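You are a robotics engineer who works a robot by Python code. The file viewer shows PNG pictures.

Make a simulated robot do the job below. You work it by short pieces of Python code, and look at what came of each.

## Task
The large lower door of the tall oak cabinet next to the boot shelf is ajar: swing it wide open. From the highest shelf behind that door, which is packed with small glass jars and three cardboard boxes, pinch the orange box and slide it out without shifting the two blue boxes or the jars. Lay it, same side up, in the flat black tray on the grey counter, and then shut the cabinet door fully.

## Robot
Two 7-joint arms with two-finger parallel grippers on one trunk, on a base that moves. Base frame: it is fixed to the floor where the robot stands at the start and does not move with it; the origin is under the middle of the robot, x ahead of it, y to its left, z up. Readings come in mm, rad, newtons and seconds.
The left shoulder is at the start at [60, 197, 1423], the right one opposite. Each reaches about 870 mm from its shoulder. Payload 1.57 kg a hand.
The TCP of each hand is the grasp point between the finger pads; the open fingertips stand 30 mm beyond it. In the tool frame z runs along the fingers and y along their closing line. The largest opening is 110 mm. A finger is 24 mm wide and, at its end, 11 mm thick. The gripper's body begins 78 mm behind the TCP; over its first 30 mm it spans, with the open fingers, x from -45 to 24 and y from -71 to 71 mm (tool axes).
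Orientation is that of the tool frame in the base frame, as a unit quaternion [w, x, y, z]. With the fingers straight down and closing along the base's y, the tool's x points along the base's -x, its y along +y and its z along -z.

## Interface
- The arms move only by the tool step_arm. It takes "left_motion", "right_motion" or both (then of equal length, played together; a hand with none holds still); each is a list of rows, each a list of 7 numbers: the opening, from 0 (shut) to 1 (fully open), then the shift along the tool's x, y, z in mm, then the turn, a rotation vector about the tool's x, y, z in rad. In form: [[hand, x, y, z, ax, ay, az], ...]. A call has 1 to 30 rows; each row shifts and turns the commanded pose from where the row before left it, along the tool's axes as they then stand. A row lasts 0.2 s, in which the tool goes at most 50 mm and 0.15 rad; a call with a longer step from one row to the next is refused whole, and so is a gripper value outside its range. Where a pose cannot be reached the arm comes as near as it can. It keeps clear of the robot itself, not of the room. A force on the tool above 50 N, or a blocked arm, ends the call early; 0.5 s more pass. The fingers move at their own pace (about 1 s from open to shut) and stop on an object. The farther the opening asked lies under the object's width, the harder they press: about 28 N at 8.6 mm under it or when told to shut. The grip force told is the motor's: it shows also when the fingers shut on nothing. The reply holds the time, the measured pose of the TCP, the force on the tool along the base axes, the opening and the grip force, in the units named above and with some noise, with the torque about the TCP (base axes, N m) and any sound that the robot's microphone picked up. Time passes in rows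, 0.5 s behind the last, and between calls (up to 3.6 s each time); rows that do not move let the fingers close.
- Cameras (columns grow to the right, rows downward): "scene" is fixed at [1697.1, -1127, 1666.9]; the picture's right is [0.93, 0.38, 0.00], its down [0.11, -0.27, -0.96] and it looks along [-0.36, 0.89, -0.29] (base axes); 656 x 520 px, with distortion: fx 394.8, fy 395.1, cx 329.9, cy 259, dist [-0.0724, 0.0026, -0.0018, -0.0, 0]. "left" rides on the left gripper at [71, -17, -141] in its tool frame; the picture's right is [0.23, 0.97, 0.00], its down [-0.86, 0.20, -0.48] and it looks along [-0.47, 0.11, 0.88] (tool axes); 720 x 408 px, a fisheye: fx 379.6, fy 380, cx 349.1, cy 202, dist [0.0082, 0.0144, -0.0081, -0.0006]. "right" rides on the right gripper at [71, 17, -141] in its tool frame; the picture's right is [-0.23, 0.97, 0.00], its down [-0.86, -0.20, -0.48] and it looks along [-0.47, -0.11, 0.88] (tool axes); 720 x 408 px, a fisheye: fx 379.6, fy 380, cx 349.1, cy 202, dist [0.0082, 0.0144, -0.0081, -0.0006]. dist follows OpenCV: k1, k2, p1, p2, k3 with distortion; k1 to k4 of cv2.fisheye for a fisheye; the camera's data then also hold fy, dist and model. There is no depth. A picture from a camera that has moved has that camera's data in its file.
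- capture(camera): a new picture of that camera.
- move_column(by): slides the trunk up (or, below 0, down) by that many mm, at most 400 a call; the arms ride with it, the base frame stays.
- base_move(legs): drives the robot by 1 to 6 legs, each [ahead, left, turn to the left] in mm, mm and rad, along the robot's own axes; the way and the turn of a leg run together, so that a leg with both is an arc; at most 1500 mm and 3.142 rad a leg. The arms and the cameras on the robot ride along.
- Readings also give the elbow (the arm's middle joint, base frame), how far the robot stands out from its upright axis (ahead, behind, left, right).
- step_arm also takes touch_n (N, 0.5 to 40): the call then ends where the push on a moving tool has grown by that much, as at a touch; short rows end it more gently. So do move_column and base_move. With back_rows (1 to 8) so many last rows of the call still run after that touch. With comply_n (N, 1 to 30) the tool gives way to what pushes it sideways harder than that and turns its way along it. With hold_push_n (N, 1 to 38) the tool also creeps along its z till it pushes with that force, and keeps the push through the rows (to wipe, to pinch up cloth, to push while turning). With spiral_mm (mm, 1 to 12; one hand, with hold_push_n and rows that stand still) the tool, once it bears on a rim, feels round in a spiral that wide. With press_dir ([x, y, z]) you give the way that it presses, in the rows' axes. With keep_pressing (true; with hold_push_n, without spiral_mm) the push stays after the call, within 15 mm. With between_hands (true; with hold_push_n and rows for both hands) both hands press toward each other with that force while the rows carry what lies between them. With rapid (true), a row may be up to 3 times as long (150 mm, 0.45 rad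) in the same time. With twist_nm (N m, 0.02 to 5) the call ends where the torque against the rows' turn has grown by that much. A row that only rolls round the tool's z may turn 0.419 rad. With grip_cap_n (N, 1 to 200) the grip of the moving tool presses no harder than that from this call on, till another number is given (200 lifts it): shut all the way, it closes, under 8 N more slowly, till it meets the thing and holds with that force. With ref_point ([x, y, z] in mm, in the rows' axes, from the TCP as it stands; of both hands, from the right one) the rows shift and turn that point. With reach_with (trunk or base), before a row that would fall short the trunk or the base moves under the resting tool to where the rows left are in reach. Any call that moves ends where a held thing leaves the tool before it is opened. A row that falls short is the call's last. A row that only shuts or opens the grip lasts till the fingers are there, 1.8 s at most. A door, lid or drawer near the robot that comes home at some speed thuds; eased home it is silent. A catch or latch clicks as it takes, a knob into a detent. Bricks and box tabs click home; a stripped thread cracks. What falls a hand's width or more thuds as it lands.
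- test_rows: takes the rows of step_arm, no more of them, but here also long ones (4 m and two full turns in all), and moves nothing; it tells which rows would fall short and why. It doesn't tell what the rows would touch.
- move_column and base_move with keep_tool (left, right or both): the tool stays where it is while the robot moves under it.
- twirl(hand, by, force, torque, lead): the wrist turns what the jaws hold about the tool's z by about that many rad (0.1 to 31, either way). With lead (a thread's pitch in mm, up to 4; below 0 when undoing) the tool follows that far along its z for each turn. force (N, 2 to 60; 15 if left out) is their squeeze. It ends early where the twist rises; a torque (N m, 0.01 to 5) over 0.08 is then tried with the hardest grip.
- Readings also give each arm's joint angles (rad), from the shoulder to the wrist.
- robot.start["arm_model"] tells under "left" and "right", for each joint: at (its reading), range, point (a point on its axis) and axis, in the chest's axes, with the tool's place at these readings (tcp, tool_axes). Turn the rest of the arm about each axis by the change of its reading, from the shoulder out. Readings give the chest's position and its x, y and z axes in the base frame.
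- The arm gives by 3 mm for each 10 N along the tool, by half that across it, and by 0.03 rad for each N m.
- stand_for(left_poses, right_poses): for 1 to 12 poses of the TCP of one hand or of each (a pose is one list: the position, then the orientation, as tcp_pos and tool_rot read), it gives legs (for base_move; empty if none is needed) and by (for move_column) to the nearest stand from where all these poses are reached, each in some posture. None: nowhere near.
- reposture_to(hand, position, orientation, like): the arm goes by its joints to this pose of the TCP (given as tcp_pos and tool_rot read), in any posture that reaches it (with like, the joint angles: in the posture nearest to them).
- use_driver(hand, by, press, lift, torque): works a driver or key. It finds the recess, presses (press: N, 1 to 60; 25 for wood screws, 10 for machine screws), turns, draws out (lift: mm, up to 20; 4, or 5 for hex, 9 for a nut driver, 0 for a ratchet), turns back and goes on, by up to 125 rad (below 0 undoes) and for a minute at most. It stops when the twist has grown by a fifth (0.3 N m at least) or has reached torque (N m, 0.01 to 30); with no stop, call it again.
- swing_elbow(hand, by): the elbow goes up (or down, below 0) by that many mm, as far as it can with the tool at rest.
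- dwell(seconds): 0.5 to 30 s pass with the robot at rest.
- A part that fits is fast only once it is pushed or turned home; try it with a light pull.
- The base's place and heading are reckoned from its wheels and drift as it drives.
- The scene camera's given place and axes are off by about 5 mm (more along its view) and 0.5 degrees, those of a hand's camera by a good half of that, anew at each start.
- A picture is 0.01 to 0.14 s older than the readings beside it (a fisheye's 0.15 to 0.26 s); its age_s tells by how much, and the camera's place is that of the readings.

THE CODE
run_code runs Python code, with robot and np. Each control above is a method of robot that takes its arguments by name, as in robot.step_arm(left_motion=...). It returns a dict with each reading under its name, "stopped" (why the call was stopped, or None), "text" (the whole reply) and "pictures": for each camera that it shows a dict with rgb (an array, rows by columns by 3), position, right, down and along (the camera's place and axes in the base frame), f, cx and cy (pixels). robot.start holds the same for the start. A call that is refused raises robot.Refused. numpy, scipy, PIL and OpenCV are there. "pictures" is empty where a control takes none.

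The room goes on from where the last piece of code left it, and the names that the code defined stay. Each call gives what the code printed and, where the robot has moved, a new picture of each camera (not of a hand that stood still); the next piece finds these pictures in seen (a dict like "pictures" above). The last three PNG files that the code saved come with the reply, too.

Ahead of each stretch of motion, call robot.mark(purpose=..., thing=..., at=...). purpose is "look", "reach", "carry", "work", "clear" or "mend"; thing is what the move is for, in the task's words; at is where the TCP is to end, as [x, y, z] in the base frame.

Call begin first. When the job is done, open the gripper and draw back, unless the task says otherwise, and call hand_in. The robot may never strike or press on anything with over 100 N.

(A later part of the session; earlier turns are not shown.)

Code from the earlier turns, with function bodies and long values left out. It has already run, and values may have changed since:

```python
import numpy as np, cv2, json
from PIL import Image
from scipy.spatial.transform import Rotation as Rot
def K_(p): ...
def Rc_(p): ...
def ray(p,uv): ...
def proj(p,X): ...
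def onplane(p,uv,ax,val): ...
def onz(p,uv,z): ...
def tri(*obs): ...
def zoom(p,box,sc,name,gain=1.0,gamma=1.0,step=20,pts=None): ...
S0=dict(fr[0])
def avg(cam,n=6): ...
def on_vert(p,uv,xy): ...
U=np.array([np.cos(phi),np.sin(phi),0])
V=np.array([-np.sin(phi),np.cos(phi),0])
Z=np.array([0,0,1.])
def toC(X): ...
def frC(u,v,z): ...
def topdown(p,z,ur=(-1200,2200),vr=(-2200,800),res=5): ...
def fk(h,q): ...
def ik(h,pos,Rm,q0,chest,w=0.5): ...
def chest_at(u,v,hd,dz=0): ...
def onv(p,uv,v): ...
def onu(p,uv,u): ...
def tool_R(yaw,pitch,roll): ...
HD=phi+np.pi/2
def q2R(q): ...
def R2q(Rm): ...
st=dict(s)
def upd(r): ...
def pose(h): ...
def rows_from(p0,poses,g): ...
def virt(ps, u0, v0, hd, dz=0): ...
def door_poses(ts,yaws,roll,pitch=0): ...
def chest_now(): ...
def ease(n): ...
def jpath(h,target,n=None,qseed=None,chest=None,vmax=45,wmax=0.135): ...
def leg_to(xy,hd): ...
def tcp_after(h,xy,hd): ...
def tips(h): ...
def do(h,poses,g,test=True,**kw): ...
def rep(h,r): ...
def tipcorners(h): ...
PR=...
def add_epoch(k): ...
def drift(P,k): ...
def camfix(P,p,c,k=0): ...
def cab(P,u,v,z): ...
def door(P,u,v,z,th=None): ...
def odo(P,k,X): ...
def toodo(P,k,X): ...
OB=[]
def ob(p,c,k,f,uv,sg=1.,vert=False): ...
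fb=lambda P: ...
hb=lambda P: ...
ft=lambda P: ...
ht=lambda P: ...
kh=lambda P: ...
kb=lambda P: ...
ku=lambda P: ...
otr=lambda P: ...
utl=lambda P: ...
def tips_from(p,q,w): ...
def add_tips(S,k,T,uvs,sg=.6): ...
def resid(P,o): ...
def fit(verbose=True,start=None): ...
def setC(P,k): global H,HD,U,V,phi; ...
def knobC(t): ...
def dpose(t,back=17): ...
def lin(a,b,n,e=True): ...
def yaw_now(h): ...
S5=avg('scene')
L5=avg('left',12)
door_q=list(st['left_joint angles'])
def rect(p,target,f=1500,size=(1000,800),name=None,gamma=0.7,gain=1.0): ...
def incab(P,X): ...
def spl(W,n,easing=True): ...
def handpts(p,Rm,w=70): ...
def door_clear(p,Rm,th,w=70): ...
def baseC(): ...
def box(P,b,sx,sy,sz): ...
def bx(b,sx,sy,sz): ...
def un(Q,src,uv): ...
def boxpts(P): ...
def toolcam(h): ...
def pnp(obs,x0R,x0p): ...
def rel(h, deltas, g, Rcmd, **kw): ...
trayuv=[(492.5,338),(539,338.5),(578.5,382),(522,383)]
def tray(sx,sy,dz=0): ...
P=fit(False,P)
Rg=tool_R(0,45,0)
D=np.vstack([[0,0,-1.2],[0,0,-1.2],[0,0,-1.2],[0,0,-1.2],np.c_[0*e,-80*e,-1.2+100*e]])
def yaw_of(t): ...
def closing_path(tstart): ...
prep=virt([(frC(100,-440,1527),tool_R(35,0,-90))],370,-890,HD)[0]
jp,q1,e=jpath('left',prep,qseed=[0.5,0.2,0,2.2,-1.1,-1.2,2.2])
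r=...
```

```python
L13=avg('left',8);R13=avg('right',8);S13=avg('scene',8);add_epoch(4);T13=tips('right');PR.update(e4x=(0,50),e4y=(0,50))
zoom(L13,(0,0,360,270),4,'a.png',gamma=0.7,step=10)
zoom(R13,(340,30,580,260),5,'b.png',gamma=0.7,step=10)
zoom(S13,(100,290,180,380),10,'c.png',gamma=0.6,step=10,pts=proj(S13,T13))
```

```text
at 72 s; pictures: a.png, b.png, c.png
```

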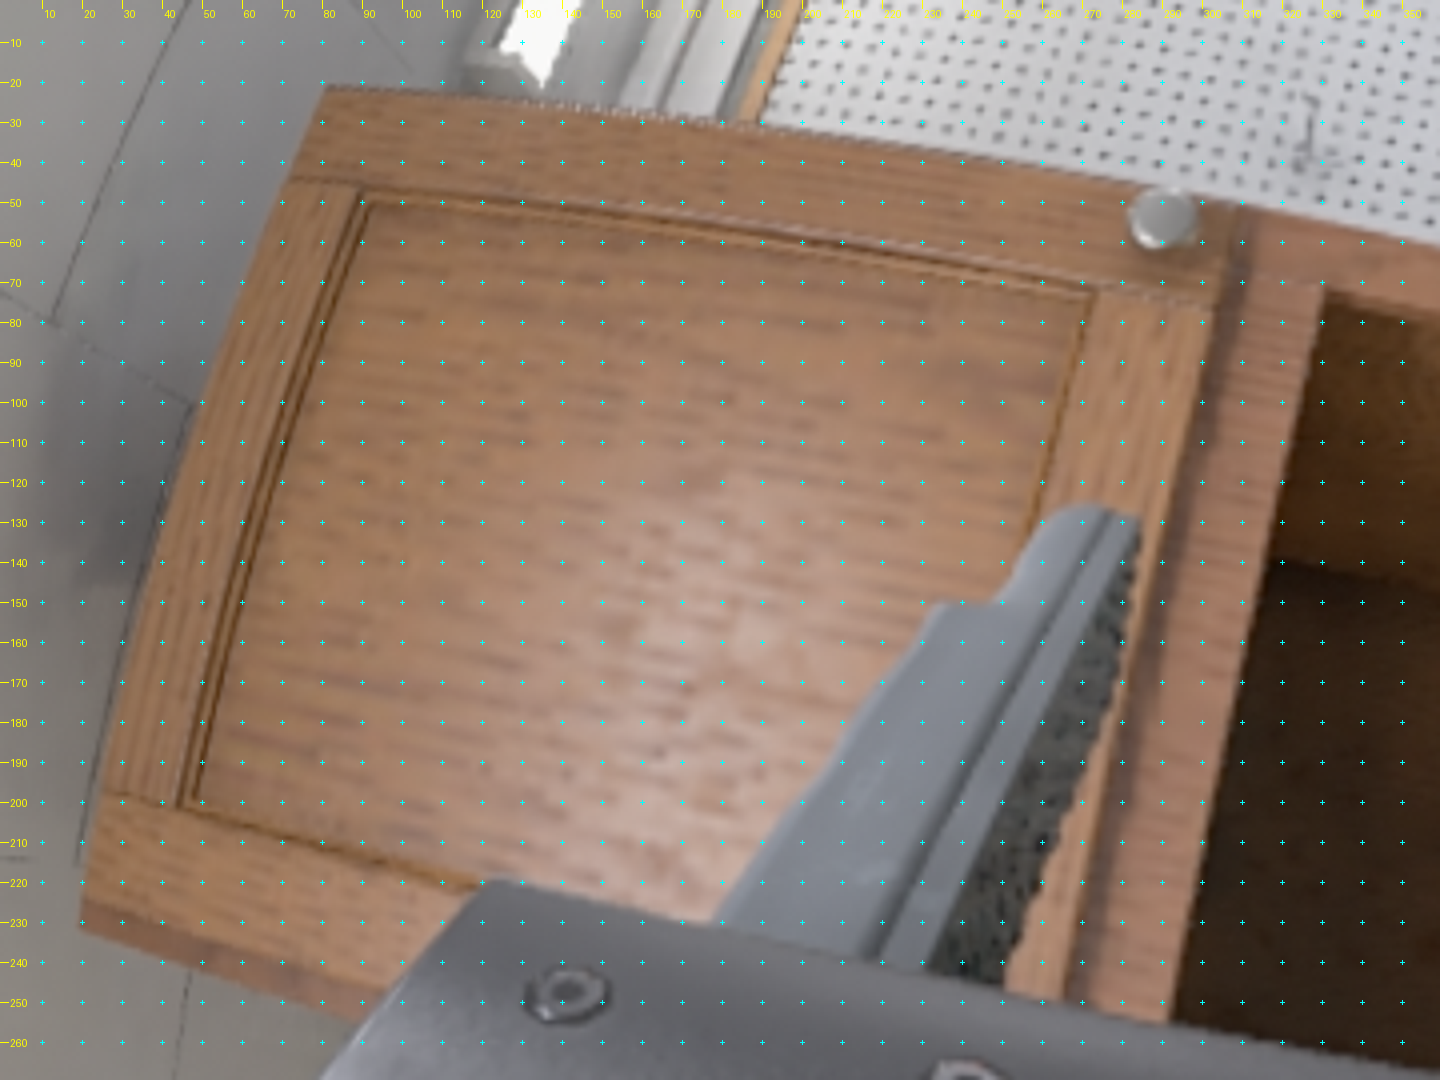

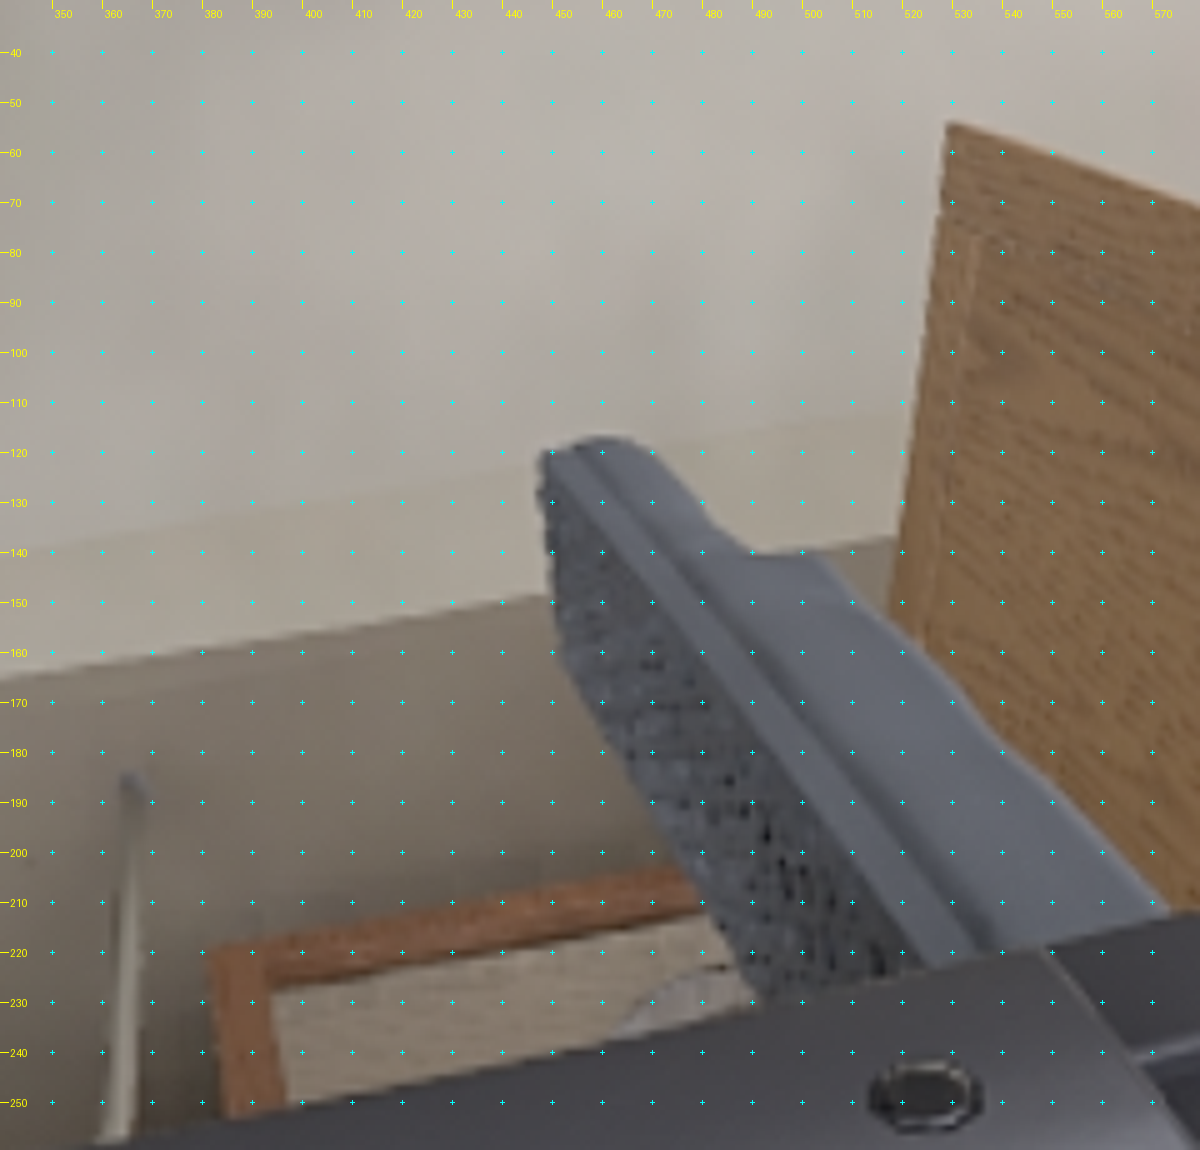

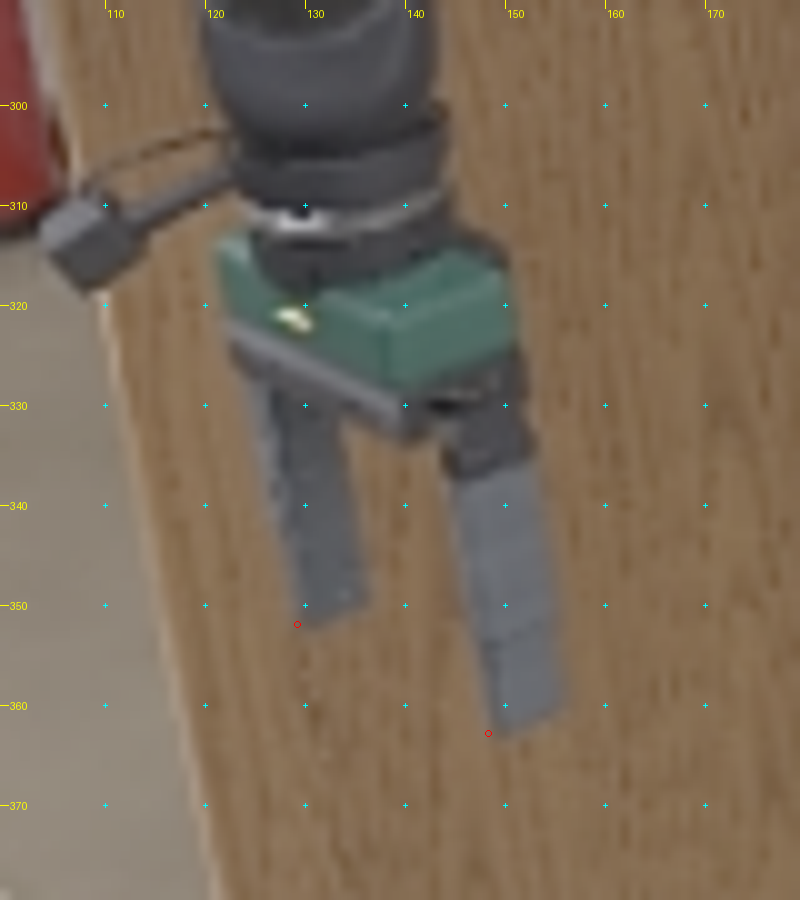

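```python
PR.update(th1=(102,2))
kh1=lambda P:door(P,P['Wd']-P['kr'],-P['ko'],P['kz'],P['th1'])
ob(L5,'left',1,kh1,(345.5,176.5),1.5)
fbi=lambda P:door(P,P['Wd'],19,P['zb'],P['th1'])
ob(S5,'scene',0,fbi,(139.7,462.5),1);ob(S5,'scene',0,lambda P:door(P,P['Wd'],10,P['zt'],P['th1']),(84.7,173.5),.7)
ob(R13,'right',4,fbi,(528.7,53.5),1)
for f,uv,sg in [(ku,(290.3,53.6),.6),(otr,(330.8,72),1),(utl,(20.5,224),1.5),(lambda P:cab(P,P['Wd'],2,P['zut']),(81,20.5),1.5),(lambda P:cab(P,P['Wd'],2,P['zub']),(308.5,50),1.5)]: ob(L13,'left',4,f,uv,sg)
add_tips(S13,4,T13,[(132.8,351.3),(152.3,361.8)],.7)
P=fit(False,P);EPO=4;setC(P,4)
print({k:round(float(P[k]),1) for k in P if k[:2] in('e4','th','au','av','kz','ko','kr','Wd')},[np.round(resid(P,o),1).tolist() for o in OB[-11:]])
print(toC(pose('left')[0]),yaw_now('left'),baseC(),toC(knobC(P['th1'])))
t1=P['th1'];c=toC(pose('left')[0]);pre=toC(dpose(t1,70)[0]);print(pre)
W=[[*c,yaw_now('left'),0,-90],[-50,-505,1526,36,0,-90],[-135,-488,1527,37,0,-90],[*pre,37,0,-90]]
path=spl(W,10);print([round(door_clear(p,Rm,t1)) for p,Rm in path])
print(robot.test_rows(left_motion=rows_from(pose('left'),path+[dpose(t) for t in np.linspace(t1,-1.5,19)],0.58))['text'])
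q=np.array(st['left_joint angles'])
for p,Rm in path[::3]+[dpose(t) for t in np.linspace(t1,-1.5,8)]:
    q,e,pts=ik('left',p,Rm,q,chest_now());print(q,round(e,1))
```

```text
{'th0': 25.1, 'Wd': 432.0, 'kr': 26.7, 'kz': 1527.8, 'ko': 23.3, 'au': -0.8, 'av': 0.7, 'e4x': -4.6, 'e4y': 13.5, 'e4a': 0.1, 'th1': 100.6} [[0.0, 0.2], [-0.2, 0.6], [0.1, -0.1], [-0.2, 0.2], [-0.1, 0.1], [-0.1, -0.9], [-0.8, -0.8], [-0.3, 1.5], [1.0, 0.7], [0.3, 0.0], [-0.1, 0.2]]
[ 119.341 -480.083 1522.1  ] 34.55146881635368 (array([ 405.244, -926.126]), np.float64(1.0184338740243397)) [ -98.914 -394.064 1527.782]
[-140.915 -450.063 1527.782]
[126, 117, 111, 89, 62, 45, 47, 55, 44, 33]
left hand would fall short: row 29 (row 29: the arm is stretched; short by 8.0 mm and 0.0 rad; the last pose is in reach with the trunk moved by 50.0 mm; with reach_with the robot looks for a place from which the rows are in reach)
[ 1.287  0.001  0.394  2.376 -1.536 -1.534  2.315] 0.0
[ 1.371  0.205  0.304  2.113 -1.714 -1.633  2.384] 0.0
[ 1.381  0.514  0.25   1.634 -1.812 -1.719  2.556] 0.0
[ 1.294  0.674  0.262  1.359 -1.799 -1.667  2.681] 0.0
[ 1.217  0.646  0.291  1.413 -1.763 -1.56   2.662] 0.0
[ 1.204  0.36   0.334  1.885 -1.641 -1.468  2.468] 0.0
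[ 1.106  0.141  0.43   2.196 -1.406 -1.314  2.339] 0.0
[ 0.925  0.052  0.595  2.309 -1.037 -1.069  2.189] 0.0
[ 0.632  0.179  0.693  2.193 -0.555 -0.796  1.838] 0.0
[ 0.24   0.415  0.573  1.879 -0.083 -0.656  1.397] 0.0
[-0.066  0.69   0.396  1.39   0.252 -0.521  1.081] 0.0
[-0.246  1.3    0.785  0.247  1.131 -0.273 -0.345] 0.4
at 72 s; pictures: scene
```

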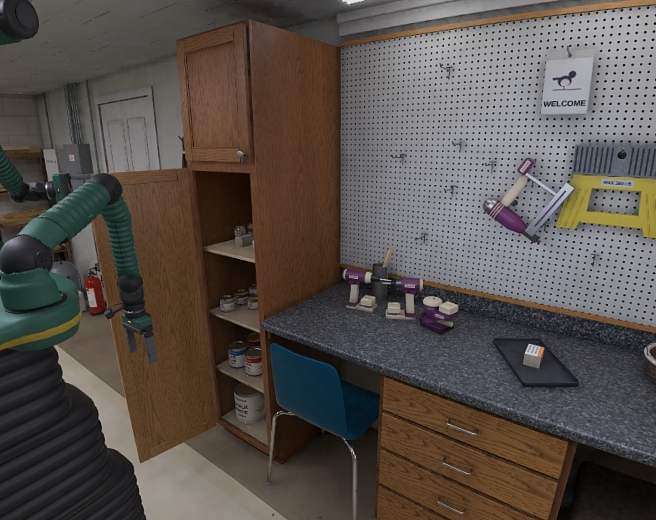

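```python
robot.mark(purpose='reach',thing='knob of the large lower cabinet door',at=dpose(t1)[0].tolist())
r=upd(robot.base_move(legs=[[42,20,0]]));rep('left',r);print(baseC())
def yaw_of(t): return np.interp(t,[0,50,80,102],[6,25,32,33])
c=toC(pose('left')[0]);pre=toC(dpose(t1,68)[0])
W=[[*c,yaw_now('left'),0,-90],[-50,-498,1526,34,0,-90],[-130,-486,1527,33,0,-90],[*pre,33,0,-90]]
path=spl(W,10);cl=[round(door_clear(p,Rm,t1)) for p,Rm in path];print(cl)
if min(cl)>24: r=do('left',path,0.55)
L14=avg('left',8);S14=avg('scene',8)
zoom(L14,(220,20,480,220),5,'a.png',gamma=0.7,step=10,pts=proj(camfix(P,L14,'left',4),[kh1(P),ku(P),otr(P),door(P,P['Wd'],0,P['zt'],t1),door(P,P['Wd'],19,P['zt'],t1)]))
```

```text
stopped None {}
t 73.8 C [  99.386 -433.367 1521.5  ] F [-0.4, 0.4, -0.3] T [0.02, -0.02, 0.0] w 63.9 gf 0.0 q [1.258, 0.075, 0.421, 2.342, -1.51, -1.48, 2.297] elbow [ 135.865 -793.498 1729.1  ] chest [529.6, -609.0, 1420.9]
(array([ 380.951, -882.313]), np.float64(0.9038423149981749))
[85, 84, 89, 78, 55, 38, 41, 49, 40, 30]
stopped None {"left joints allow a turn about the tool's z of": [5.585, -0.349]}
t 76.8 C [-134.234 -453.514 1530.5  ] F [-0.1, -0.2, 0.1] T [0.04, 0.0, 0.02] w 60.9 gf 0.1 q [1.365, 0.578, 0.236, 1.56, -1.784, -1.669, 2.583] elbow [  -7.218 -781.329 1663.   ] chest [528.7, -610.7, 1421.9]
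at 77 s; pictures: scene, right, left, a.png
```

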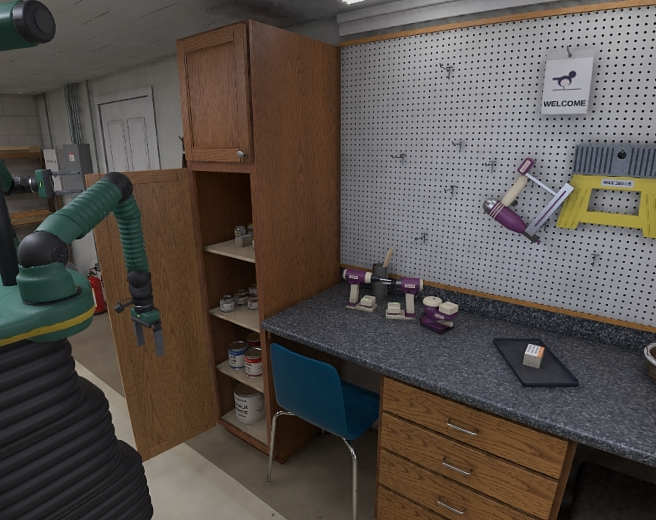

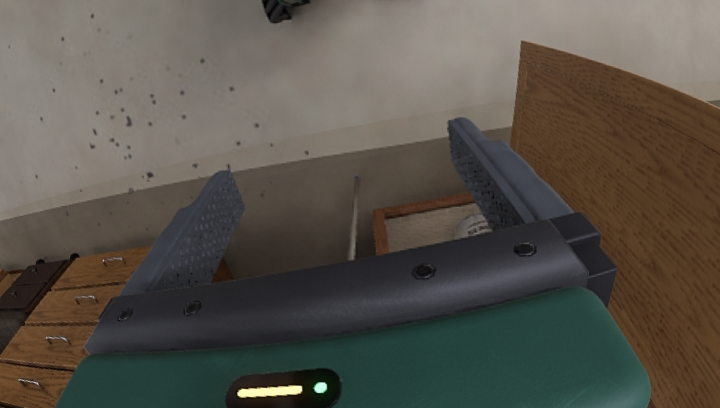

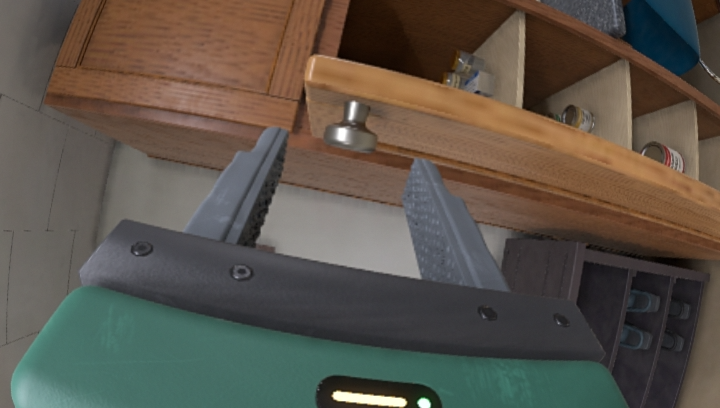

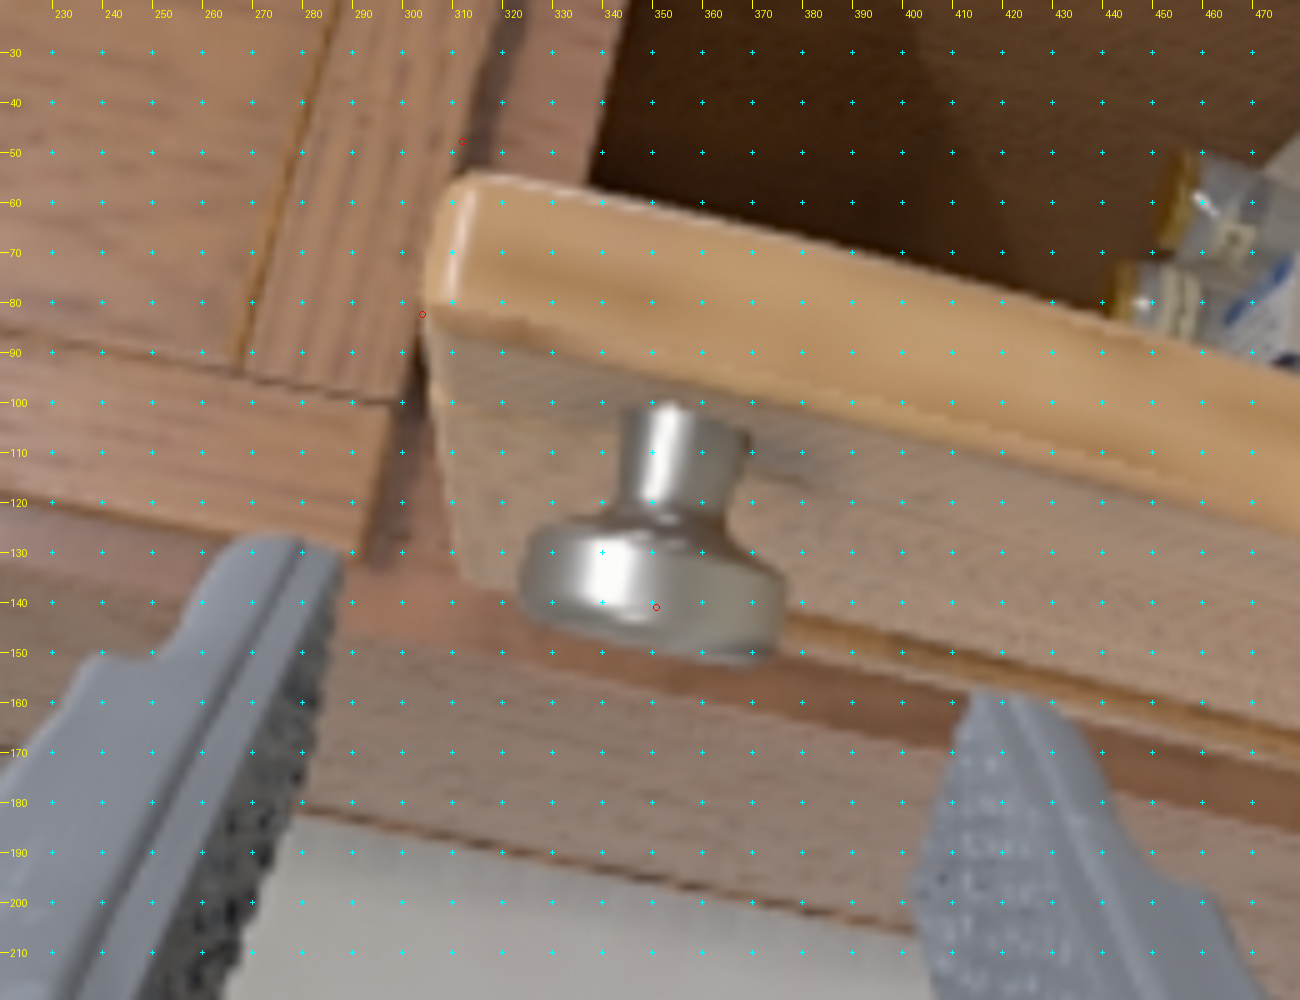

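```python
TC=toolcam('left')
def knob_tool(a,b,c,D=31.4):
    o,d=ray(TC,c);return o+d*D/np.arccos(ray(TC,a)[1]@ray(TC,b)[1])
k14=knob_tool((323.6,131.5),(376.8,142),(350.2,137));k3=knob_tool((318.3,171),(387,178),(352.7,174));print(k14,k3)
p,Rm=pose('left');print(Rm.T@(knobC(t1)-p))
d=k14-np.array([-1.5,-1.0,16.5]);print(d)
if np.linalg.norm(d-[0,0,51])<12:
    Rc=tool_R(33,0,-90)
    dC=np.array([U,V,Z])@Rc@d
    r=rel('left',np.vstack([np.outer(ease(5),dC)]),0.55,Rc)
    if np.linalg.norm(r['left_contact_force'])<4:
        robot.mark(purpose='work',thing='large lower door of the tall oak cabinet',at=dpose(0)[0].tolist())
        r=rel('left',np.zeros((3,3)),0.0,Rc,grip_cap_n=22)
```

```text
[-0.853  0.119 68.512] [-0.689  0.993 16.73 ]
[-2.917  2.683 69.091]
[ 0.647  1.119 52.012]
stopped None {"left joints allow a turn about the tool's z of": [5.585, -0.349]}
t 78.6 C [-104.723 -411.797 1529.8  ] F [-0.2, -0.2, -0.3] T [0.0, 0.0, 0.01] w 60.9 gf 0.2 q [1.283, 0.548, 0.264, 1.614, -1.731, -1.569, 2.566] elbow [   2.61  -767.529 1672.3  ] chest [528.8, -610.9, 1421.9]
stopped None {'left_mean force': [1.07, -1.22, -1.82], 'right_mean force': [-0.1, -0.08, 0.04], "left joints allow a turn about the tool's z of": [5.585, -0.349]}
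t 80.4 C [-103.03  -412.416 1526.1  ] F [3.1, -2.3, -3.3] T [-0.19, -0.06, -0.04] w 31.5 gf 22.1 q [1.281, 0.548, 0.26, 1.614, -1.738, -1.569, 2.571] elbow [   3.739 -765.815 1669.3  ] chest [528.6, -610.7, 1421.7]
at 80 s; pictures: scene, left
```

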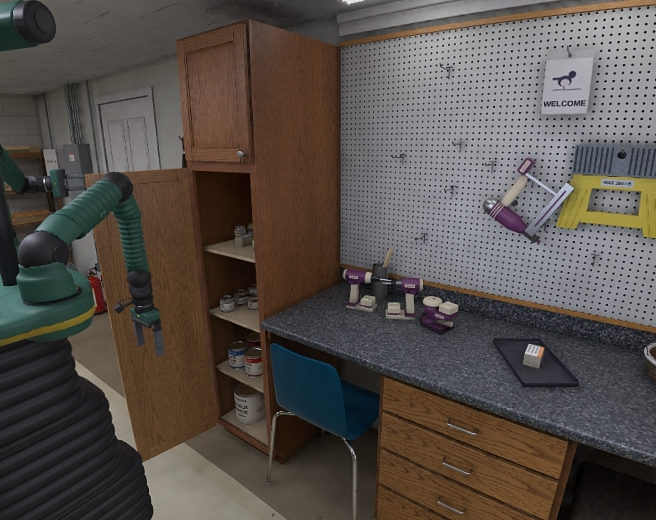

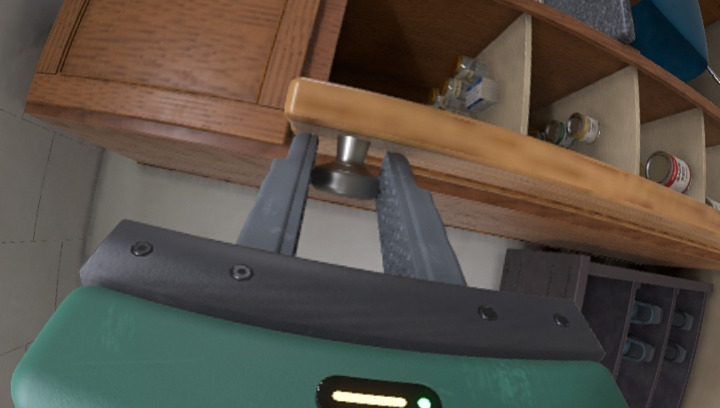

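```python
def yaw_of(t): return np.interp(t,[0,50,80,102],[0,22,30,33])
tt=t1+(6-t1)*ease(30)
rows=rows_from(dpose(t1),[dpose(t) for t in tt],0.0)
t=robot.test_rows(left_motion=rows);print(t['text'])
print(robot.test_rows(left_motion=rows_from(dpose(t1),[dpose(t) for t in np.linspace(t1,-2,20)],0.0))['text'])
if 'every row' in t['text']:
    r=upd(robot.step_arm(left_motion=rows,comply_n=10));rep('left',r);print(toC(dpose(6)[0]),yaw_now('left'))
```

```text
every row is in reach
every row is in reach
stopped None {"left joints allow a turn about the tool's z of": [2.443, -3.84]}
t 86.9 C [ 404.617  -77.539 1526.3  ] F [8.8, -4.0, 5.7] T [0.13, 0.09, -0.19] w 31.5 gf 22.4 q [-0.077, 0.864, 0.606, 1.196, 0.625, -0.709, 0.557] elbow [ 219.839 -570.059 1600.9  ] chest [537.0, -613.7, 1421.8]
[ 399.784  -82.548 1527.782] 1.9238833165020923
at 87 s; pictures: scene, right, left
```

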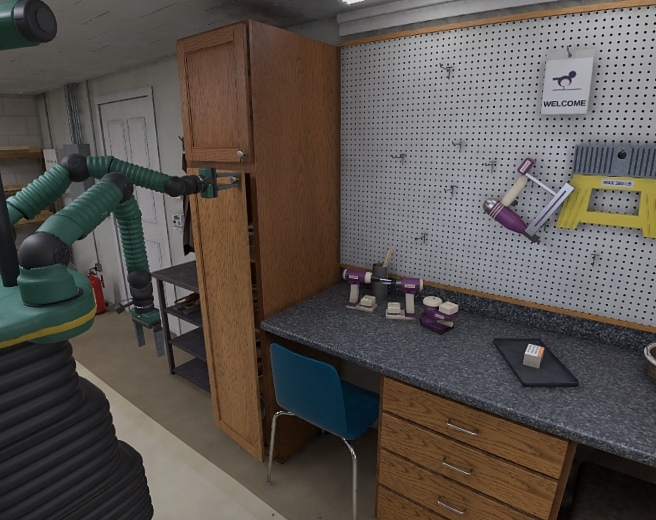

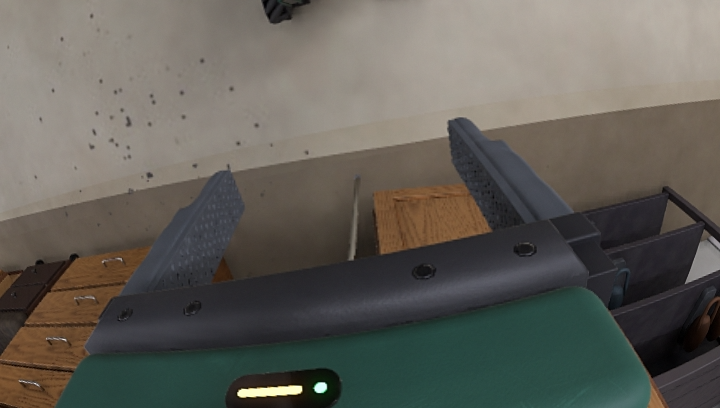

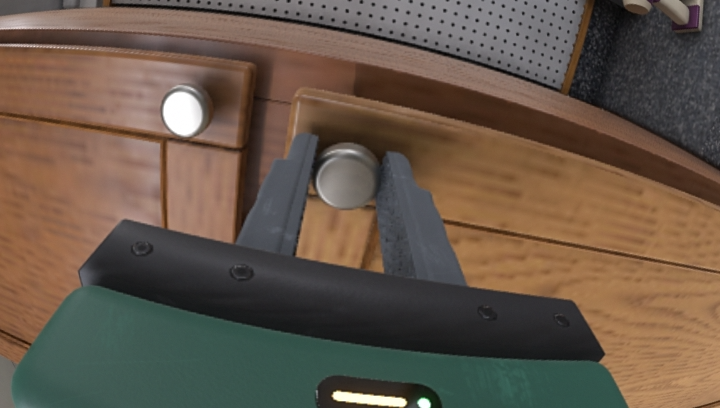

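```python
vs=np.r_[5,10,15,20,25,29,32,35,38,40.5,43,45.5,48,50.5,53,55.5]
us=np.interp(vs,[0,10,25,40,56],[0,2.2,4.4,5.7,5.7]);zs=np.interp(vs,[0,20],[0,0.6])
r=rel('left',np.c_[us,vs,zs],0.0,pose('left')[1],touch_n=14)
print(np.array([U,V,Z])@r['left_contact_force']);print(r['text'][-400:])
```

```text
stopped stopped in row 15 (left hand): the force on the tool changed by as much as was asked; the commanded pose now lies on the row's line, as far along as the tool got {"left joints allow a turn about the tool's z of": [2.793, -3.665], 'heard': 'click', 'stopped in row 15 (left hand)': "the force on the tool changed by as much as was asked; the commanded pose now lies on the row's line, as far along as the tool got"}
t 90.4 C [ 408.943  -33.792 1526.3  ] F [-0.4, -5.9, 0.0] T [0.02, 0.1, -0.03] w 31.5 gf 22.5 q [-0.175, 1.047, 0.569, 0.815, 0.742, -0.56, 0.365] elbow [ 248.454 -550.989 1551.   ] chest [532.0, -616.2, 1421.3]
[ 1.    -5.828  0.   ]
8.0, 72.0]
robot x, y, heading: [528.0, -615.1, 1.351]
stands out: [877.0, 330.0, 299.0, 298.0]
chest position: [532.0, -616.2, 1421.3]
chest axes: [[0.2139, 0.9769, 0.0003], [-0.9769, 0.2139, 0.0004], [0.0004, -0.0003, 1.0]]
heard: click
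stopped in row 15 (left hand): the force on the tool changed by as much as was asked; the commanded pose now lies on the row's line, as far along as the tool got
at 90 s; pictures: scene, left
```

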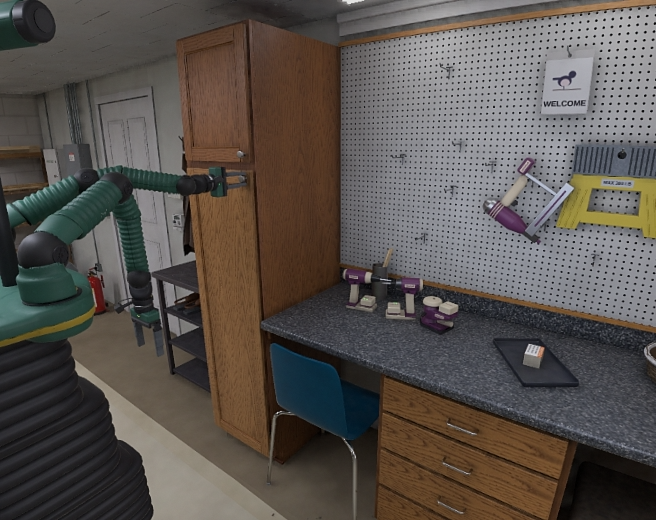

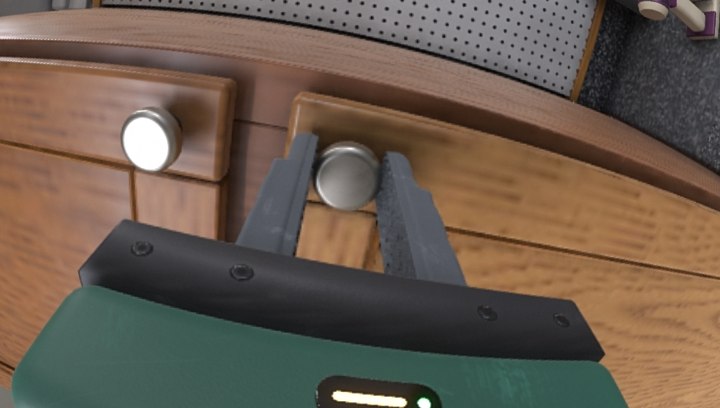

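```python
c=toC(pose('left')[0])
robot.mark(purpose='clear',thing='large lower door of the tall oak cabinet',at=frC(c[0]-40,c[1]-190,c[2]).tolist())
e=ease(8)
D=np.vstack([np.zeros((3,3)),np.c_[-40*e**2,-190*e,0*e]])
r=rel('left',D,[0.6]*3+list(np.linspace(0.65,1,8)),pose('left')[1],grip_cap_n=200)
S15=avg('scene',8);L15=avg('left',6)
zoom(S15,(170,130,290,480),4,'a.png',gamma=0.7,step=20,pts=proj(camfix(P,S15,'scene'),[door(P,P['Wd'],0,P['zt'],0),door(P,P['Wd'],0,P['zb'],0),door(P,P['Wd']-P['kr'],-P['ko'],P['kz'],0)]))
zoom(S15,(470,310,656,420),6,'b.png',gamma=0.7,step=20,pts=trayuv)
Image.fromarray(np.clip(np.abs(S15['rgb']-S0['rgb'])*4,0,255).astype(np.uint8)).save('c.png')
```

```text
stopped None {"left joints allow a turn about the tool's z of": [4.189, -3.84]}
t 94.8 C [ 363.417 -220.552 1524.7  ] F [0.0, 0.4, -0.3] T [0.01, 0.01, 0.01] w 110.0 gf 0.1 q [0.096, 0.431, 0.682, 1.937, 0.585, -0.949, 0.876] elbow [ 188.339 -670.699 1691.6  ] chest [531.4, -610.6, 1422.1]
at 95 s; pictures: scene, left, a.png, b.png, c.png
```

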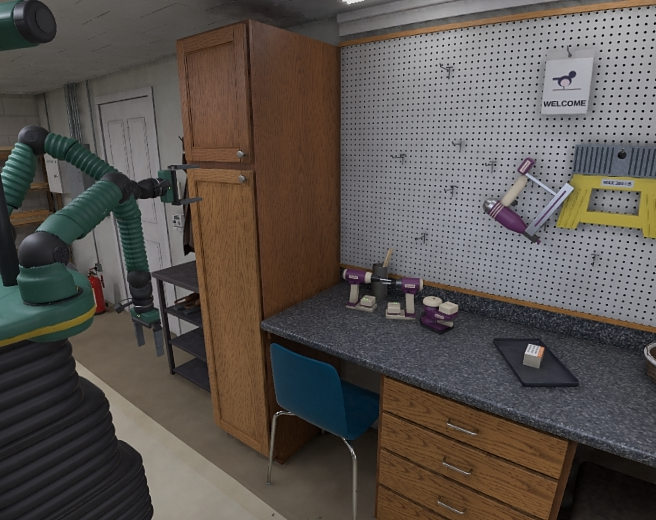

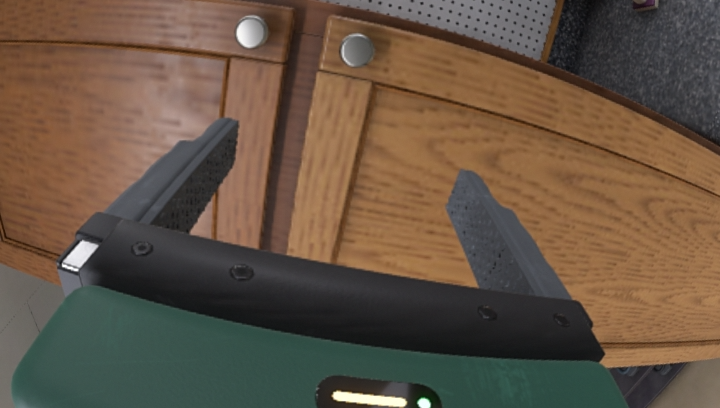

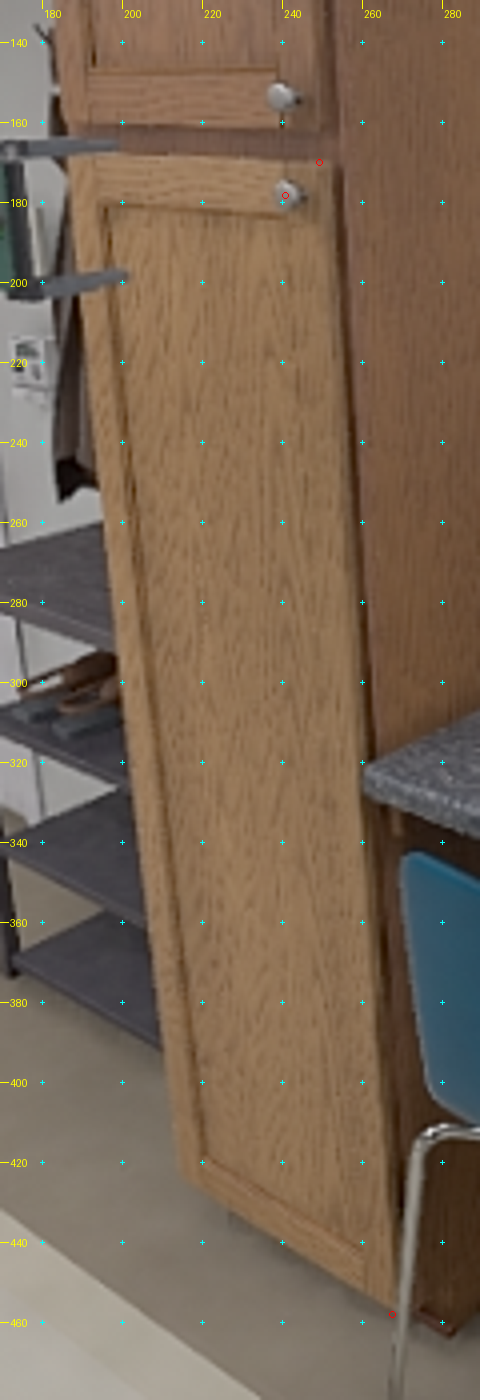

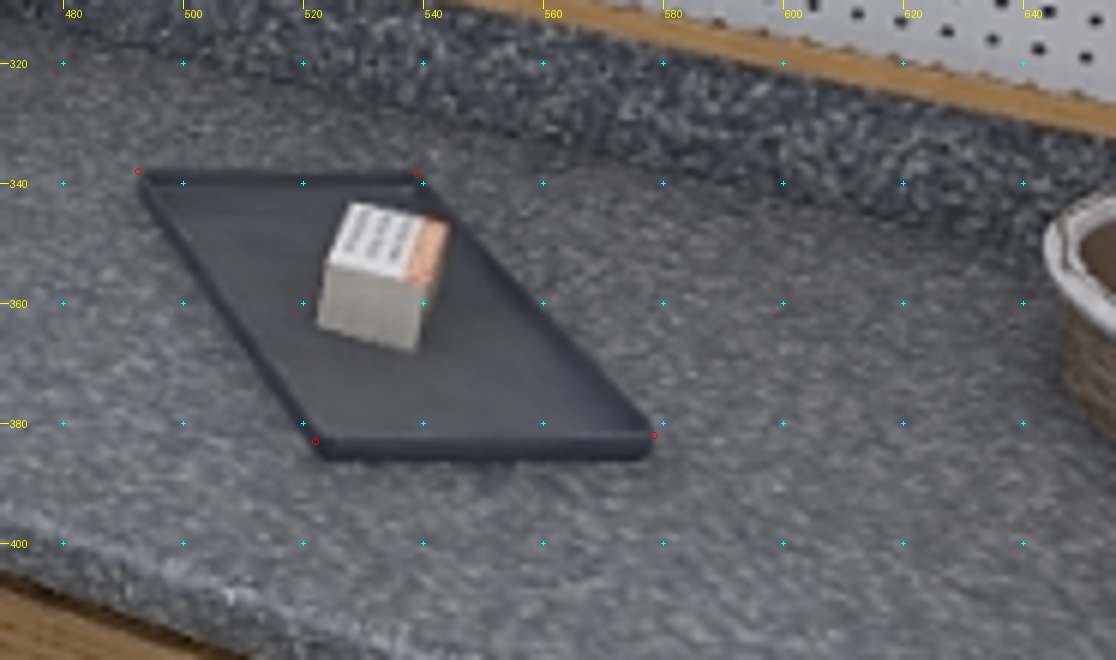

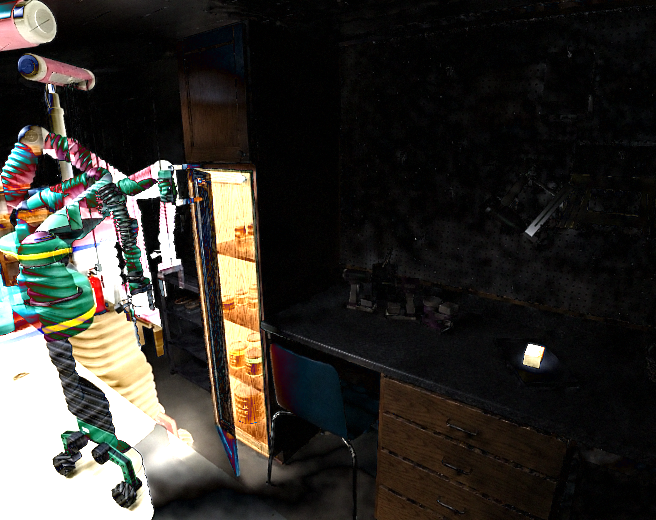

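Request:
hand_in()

```text
Handed in.
```

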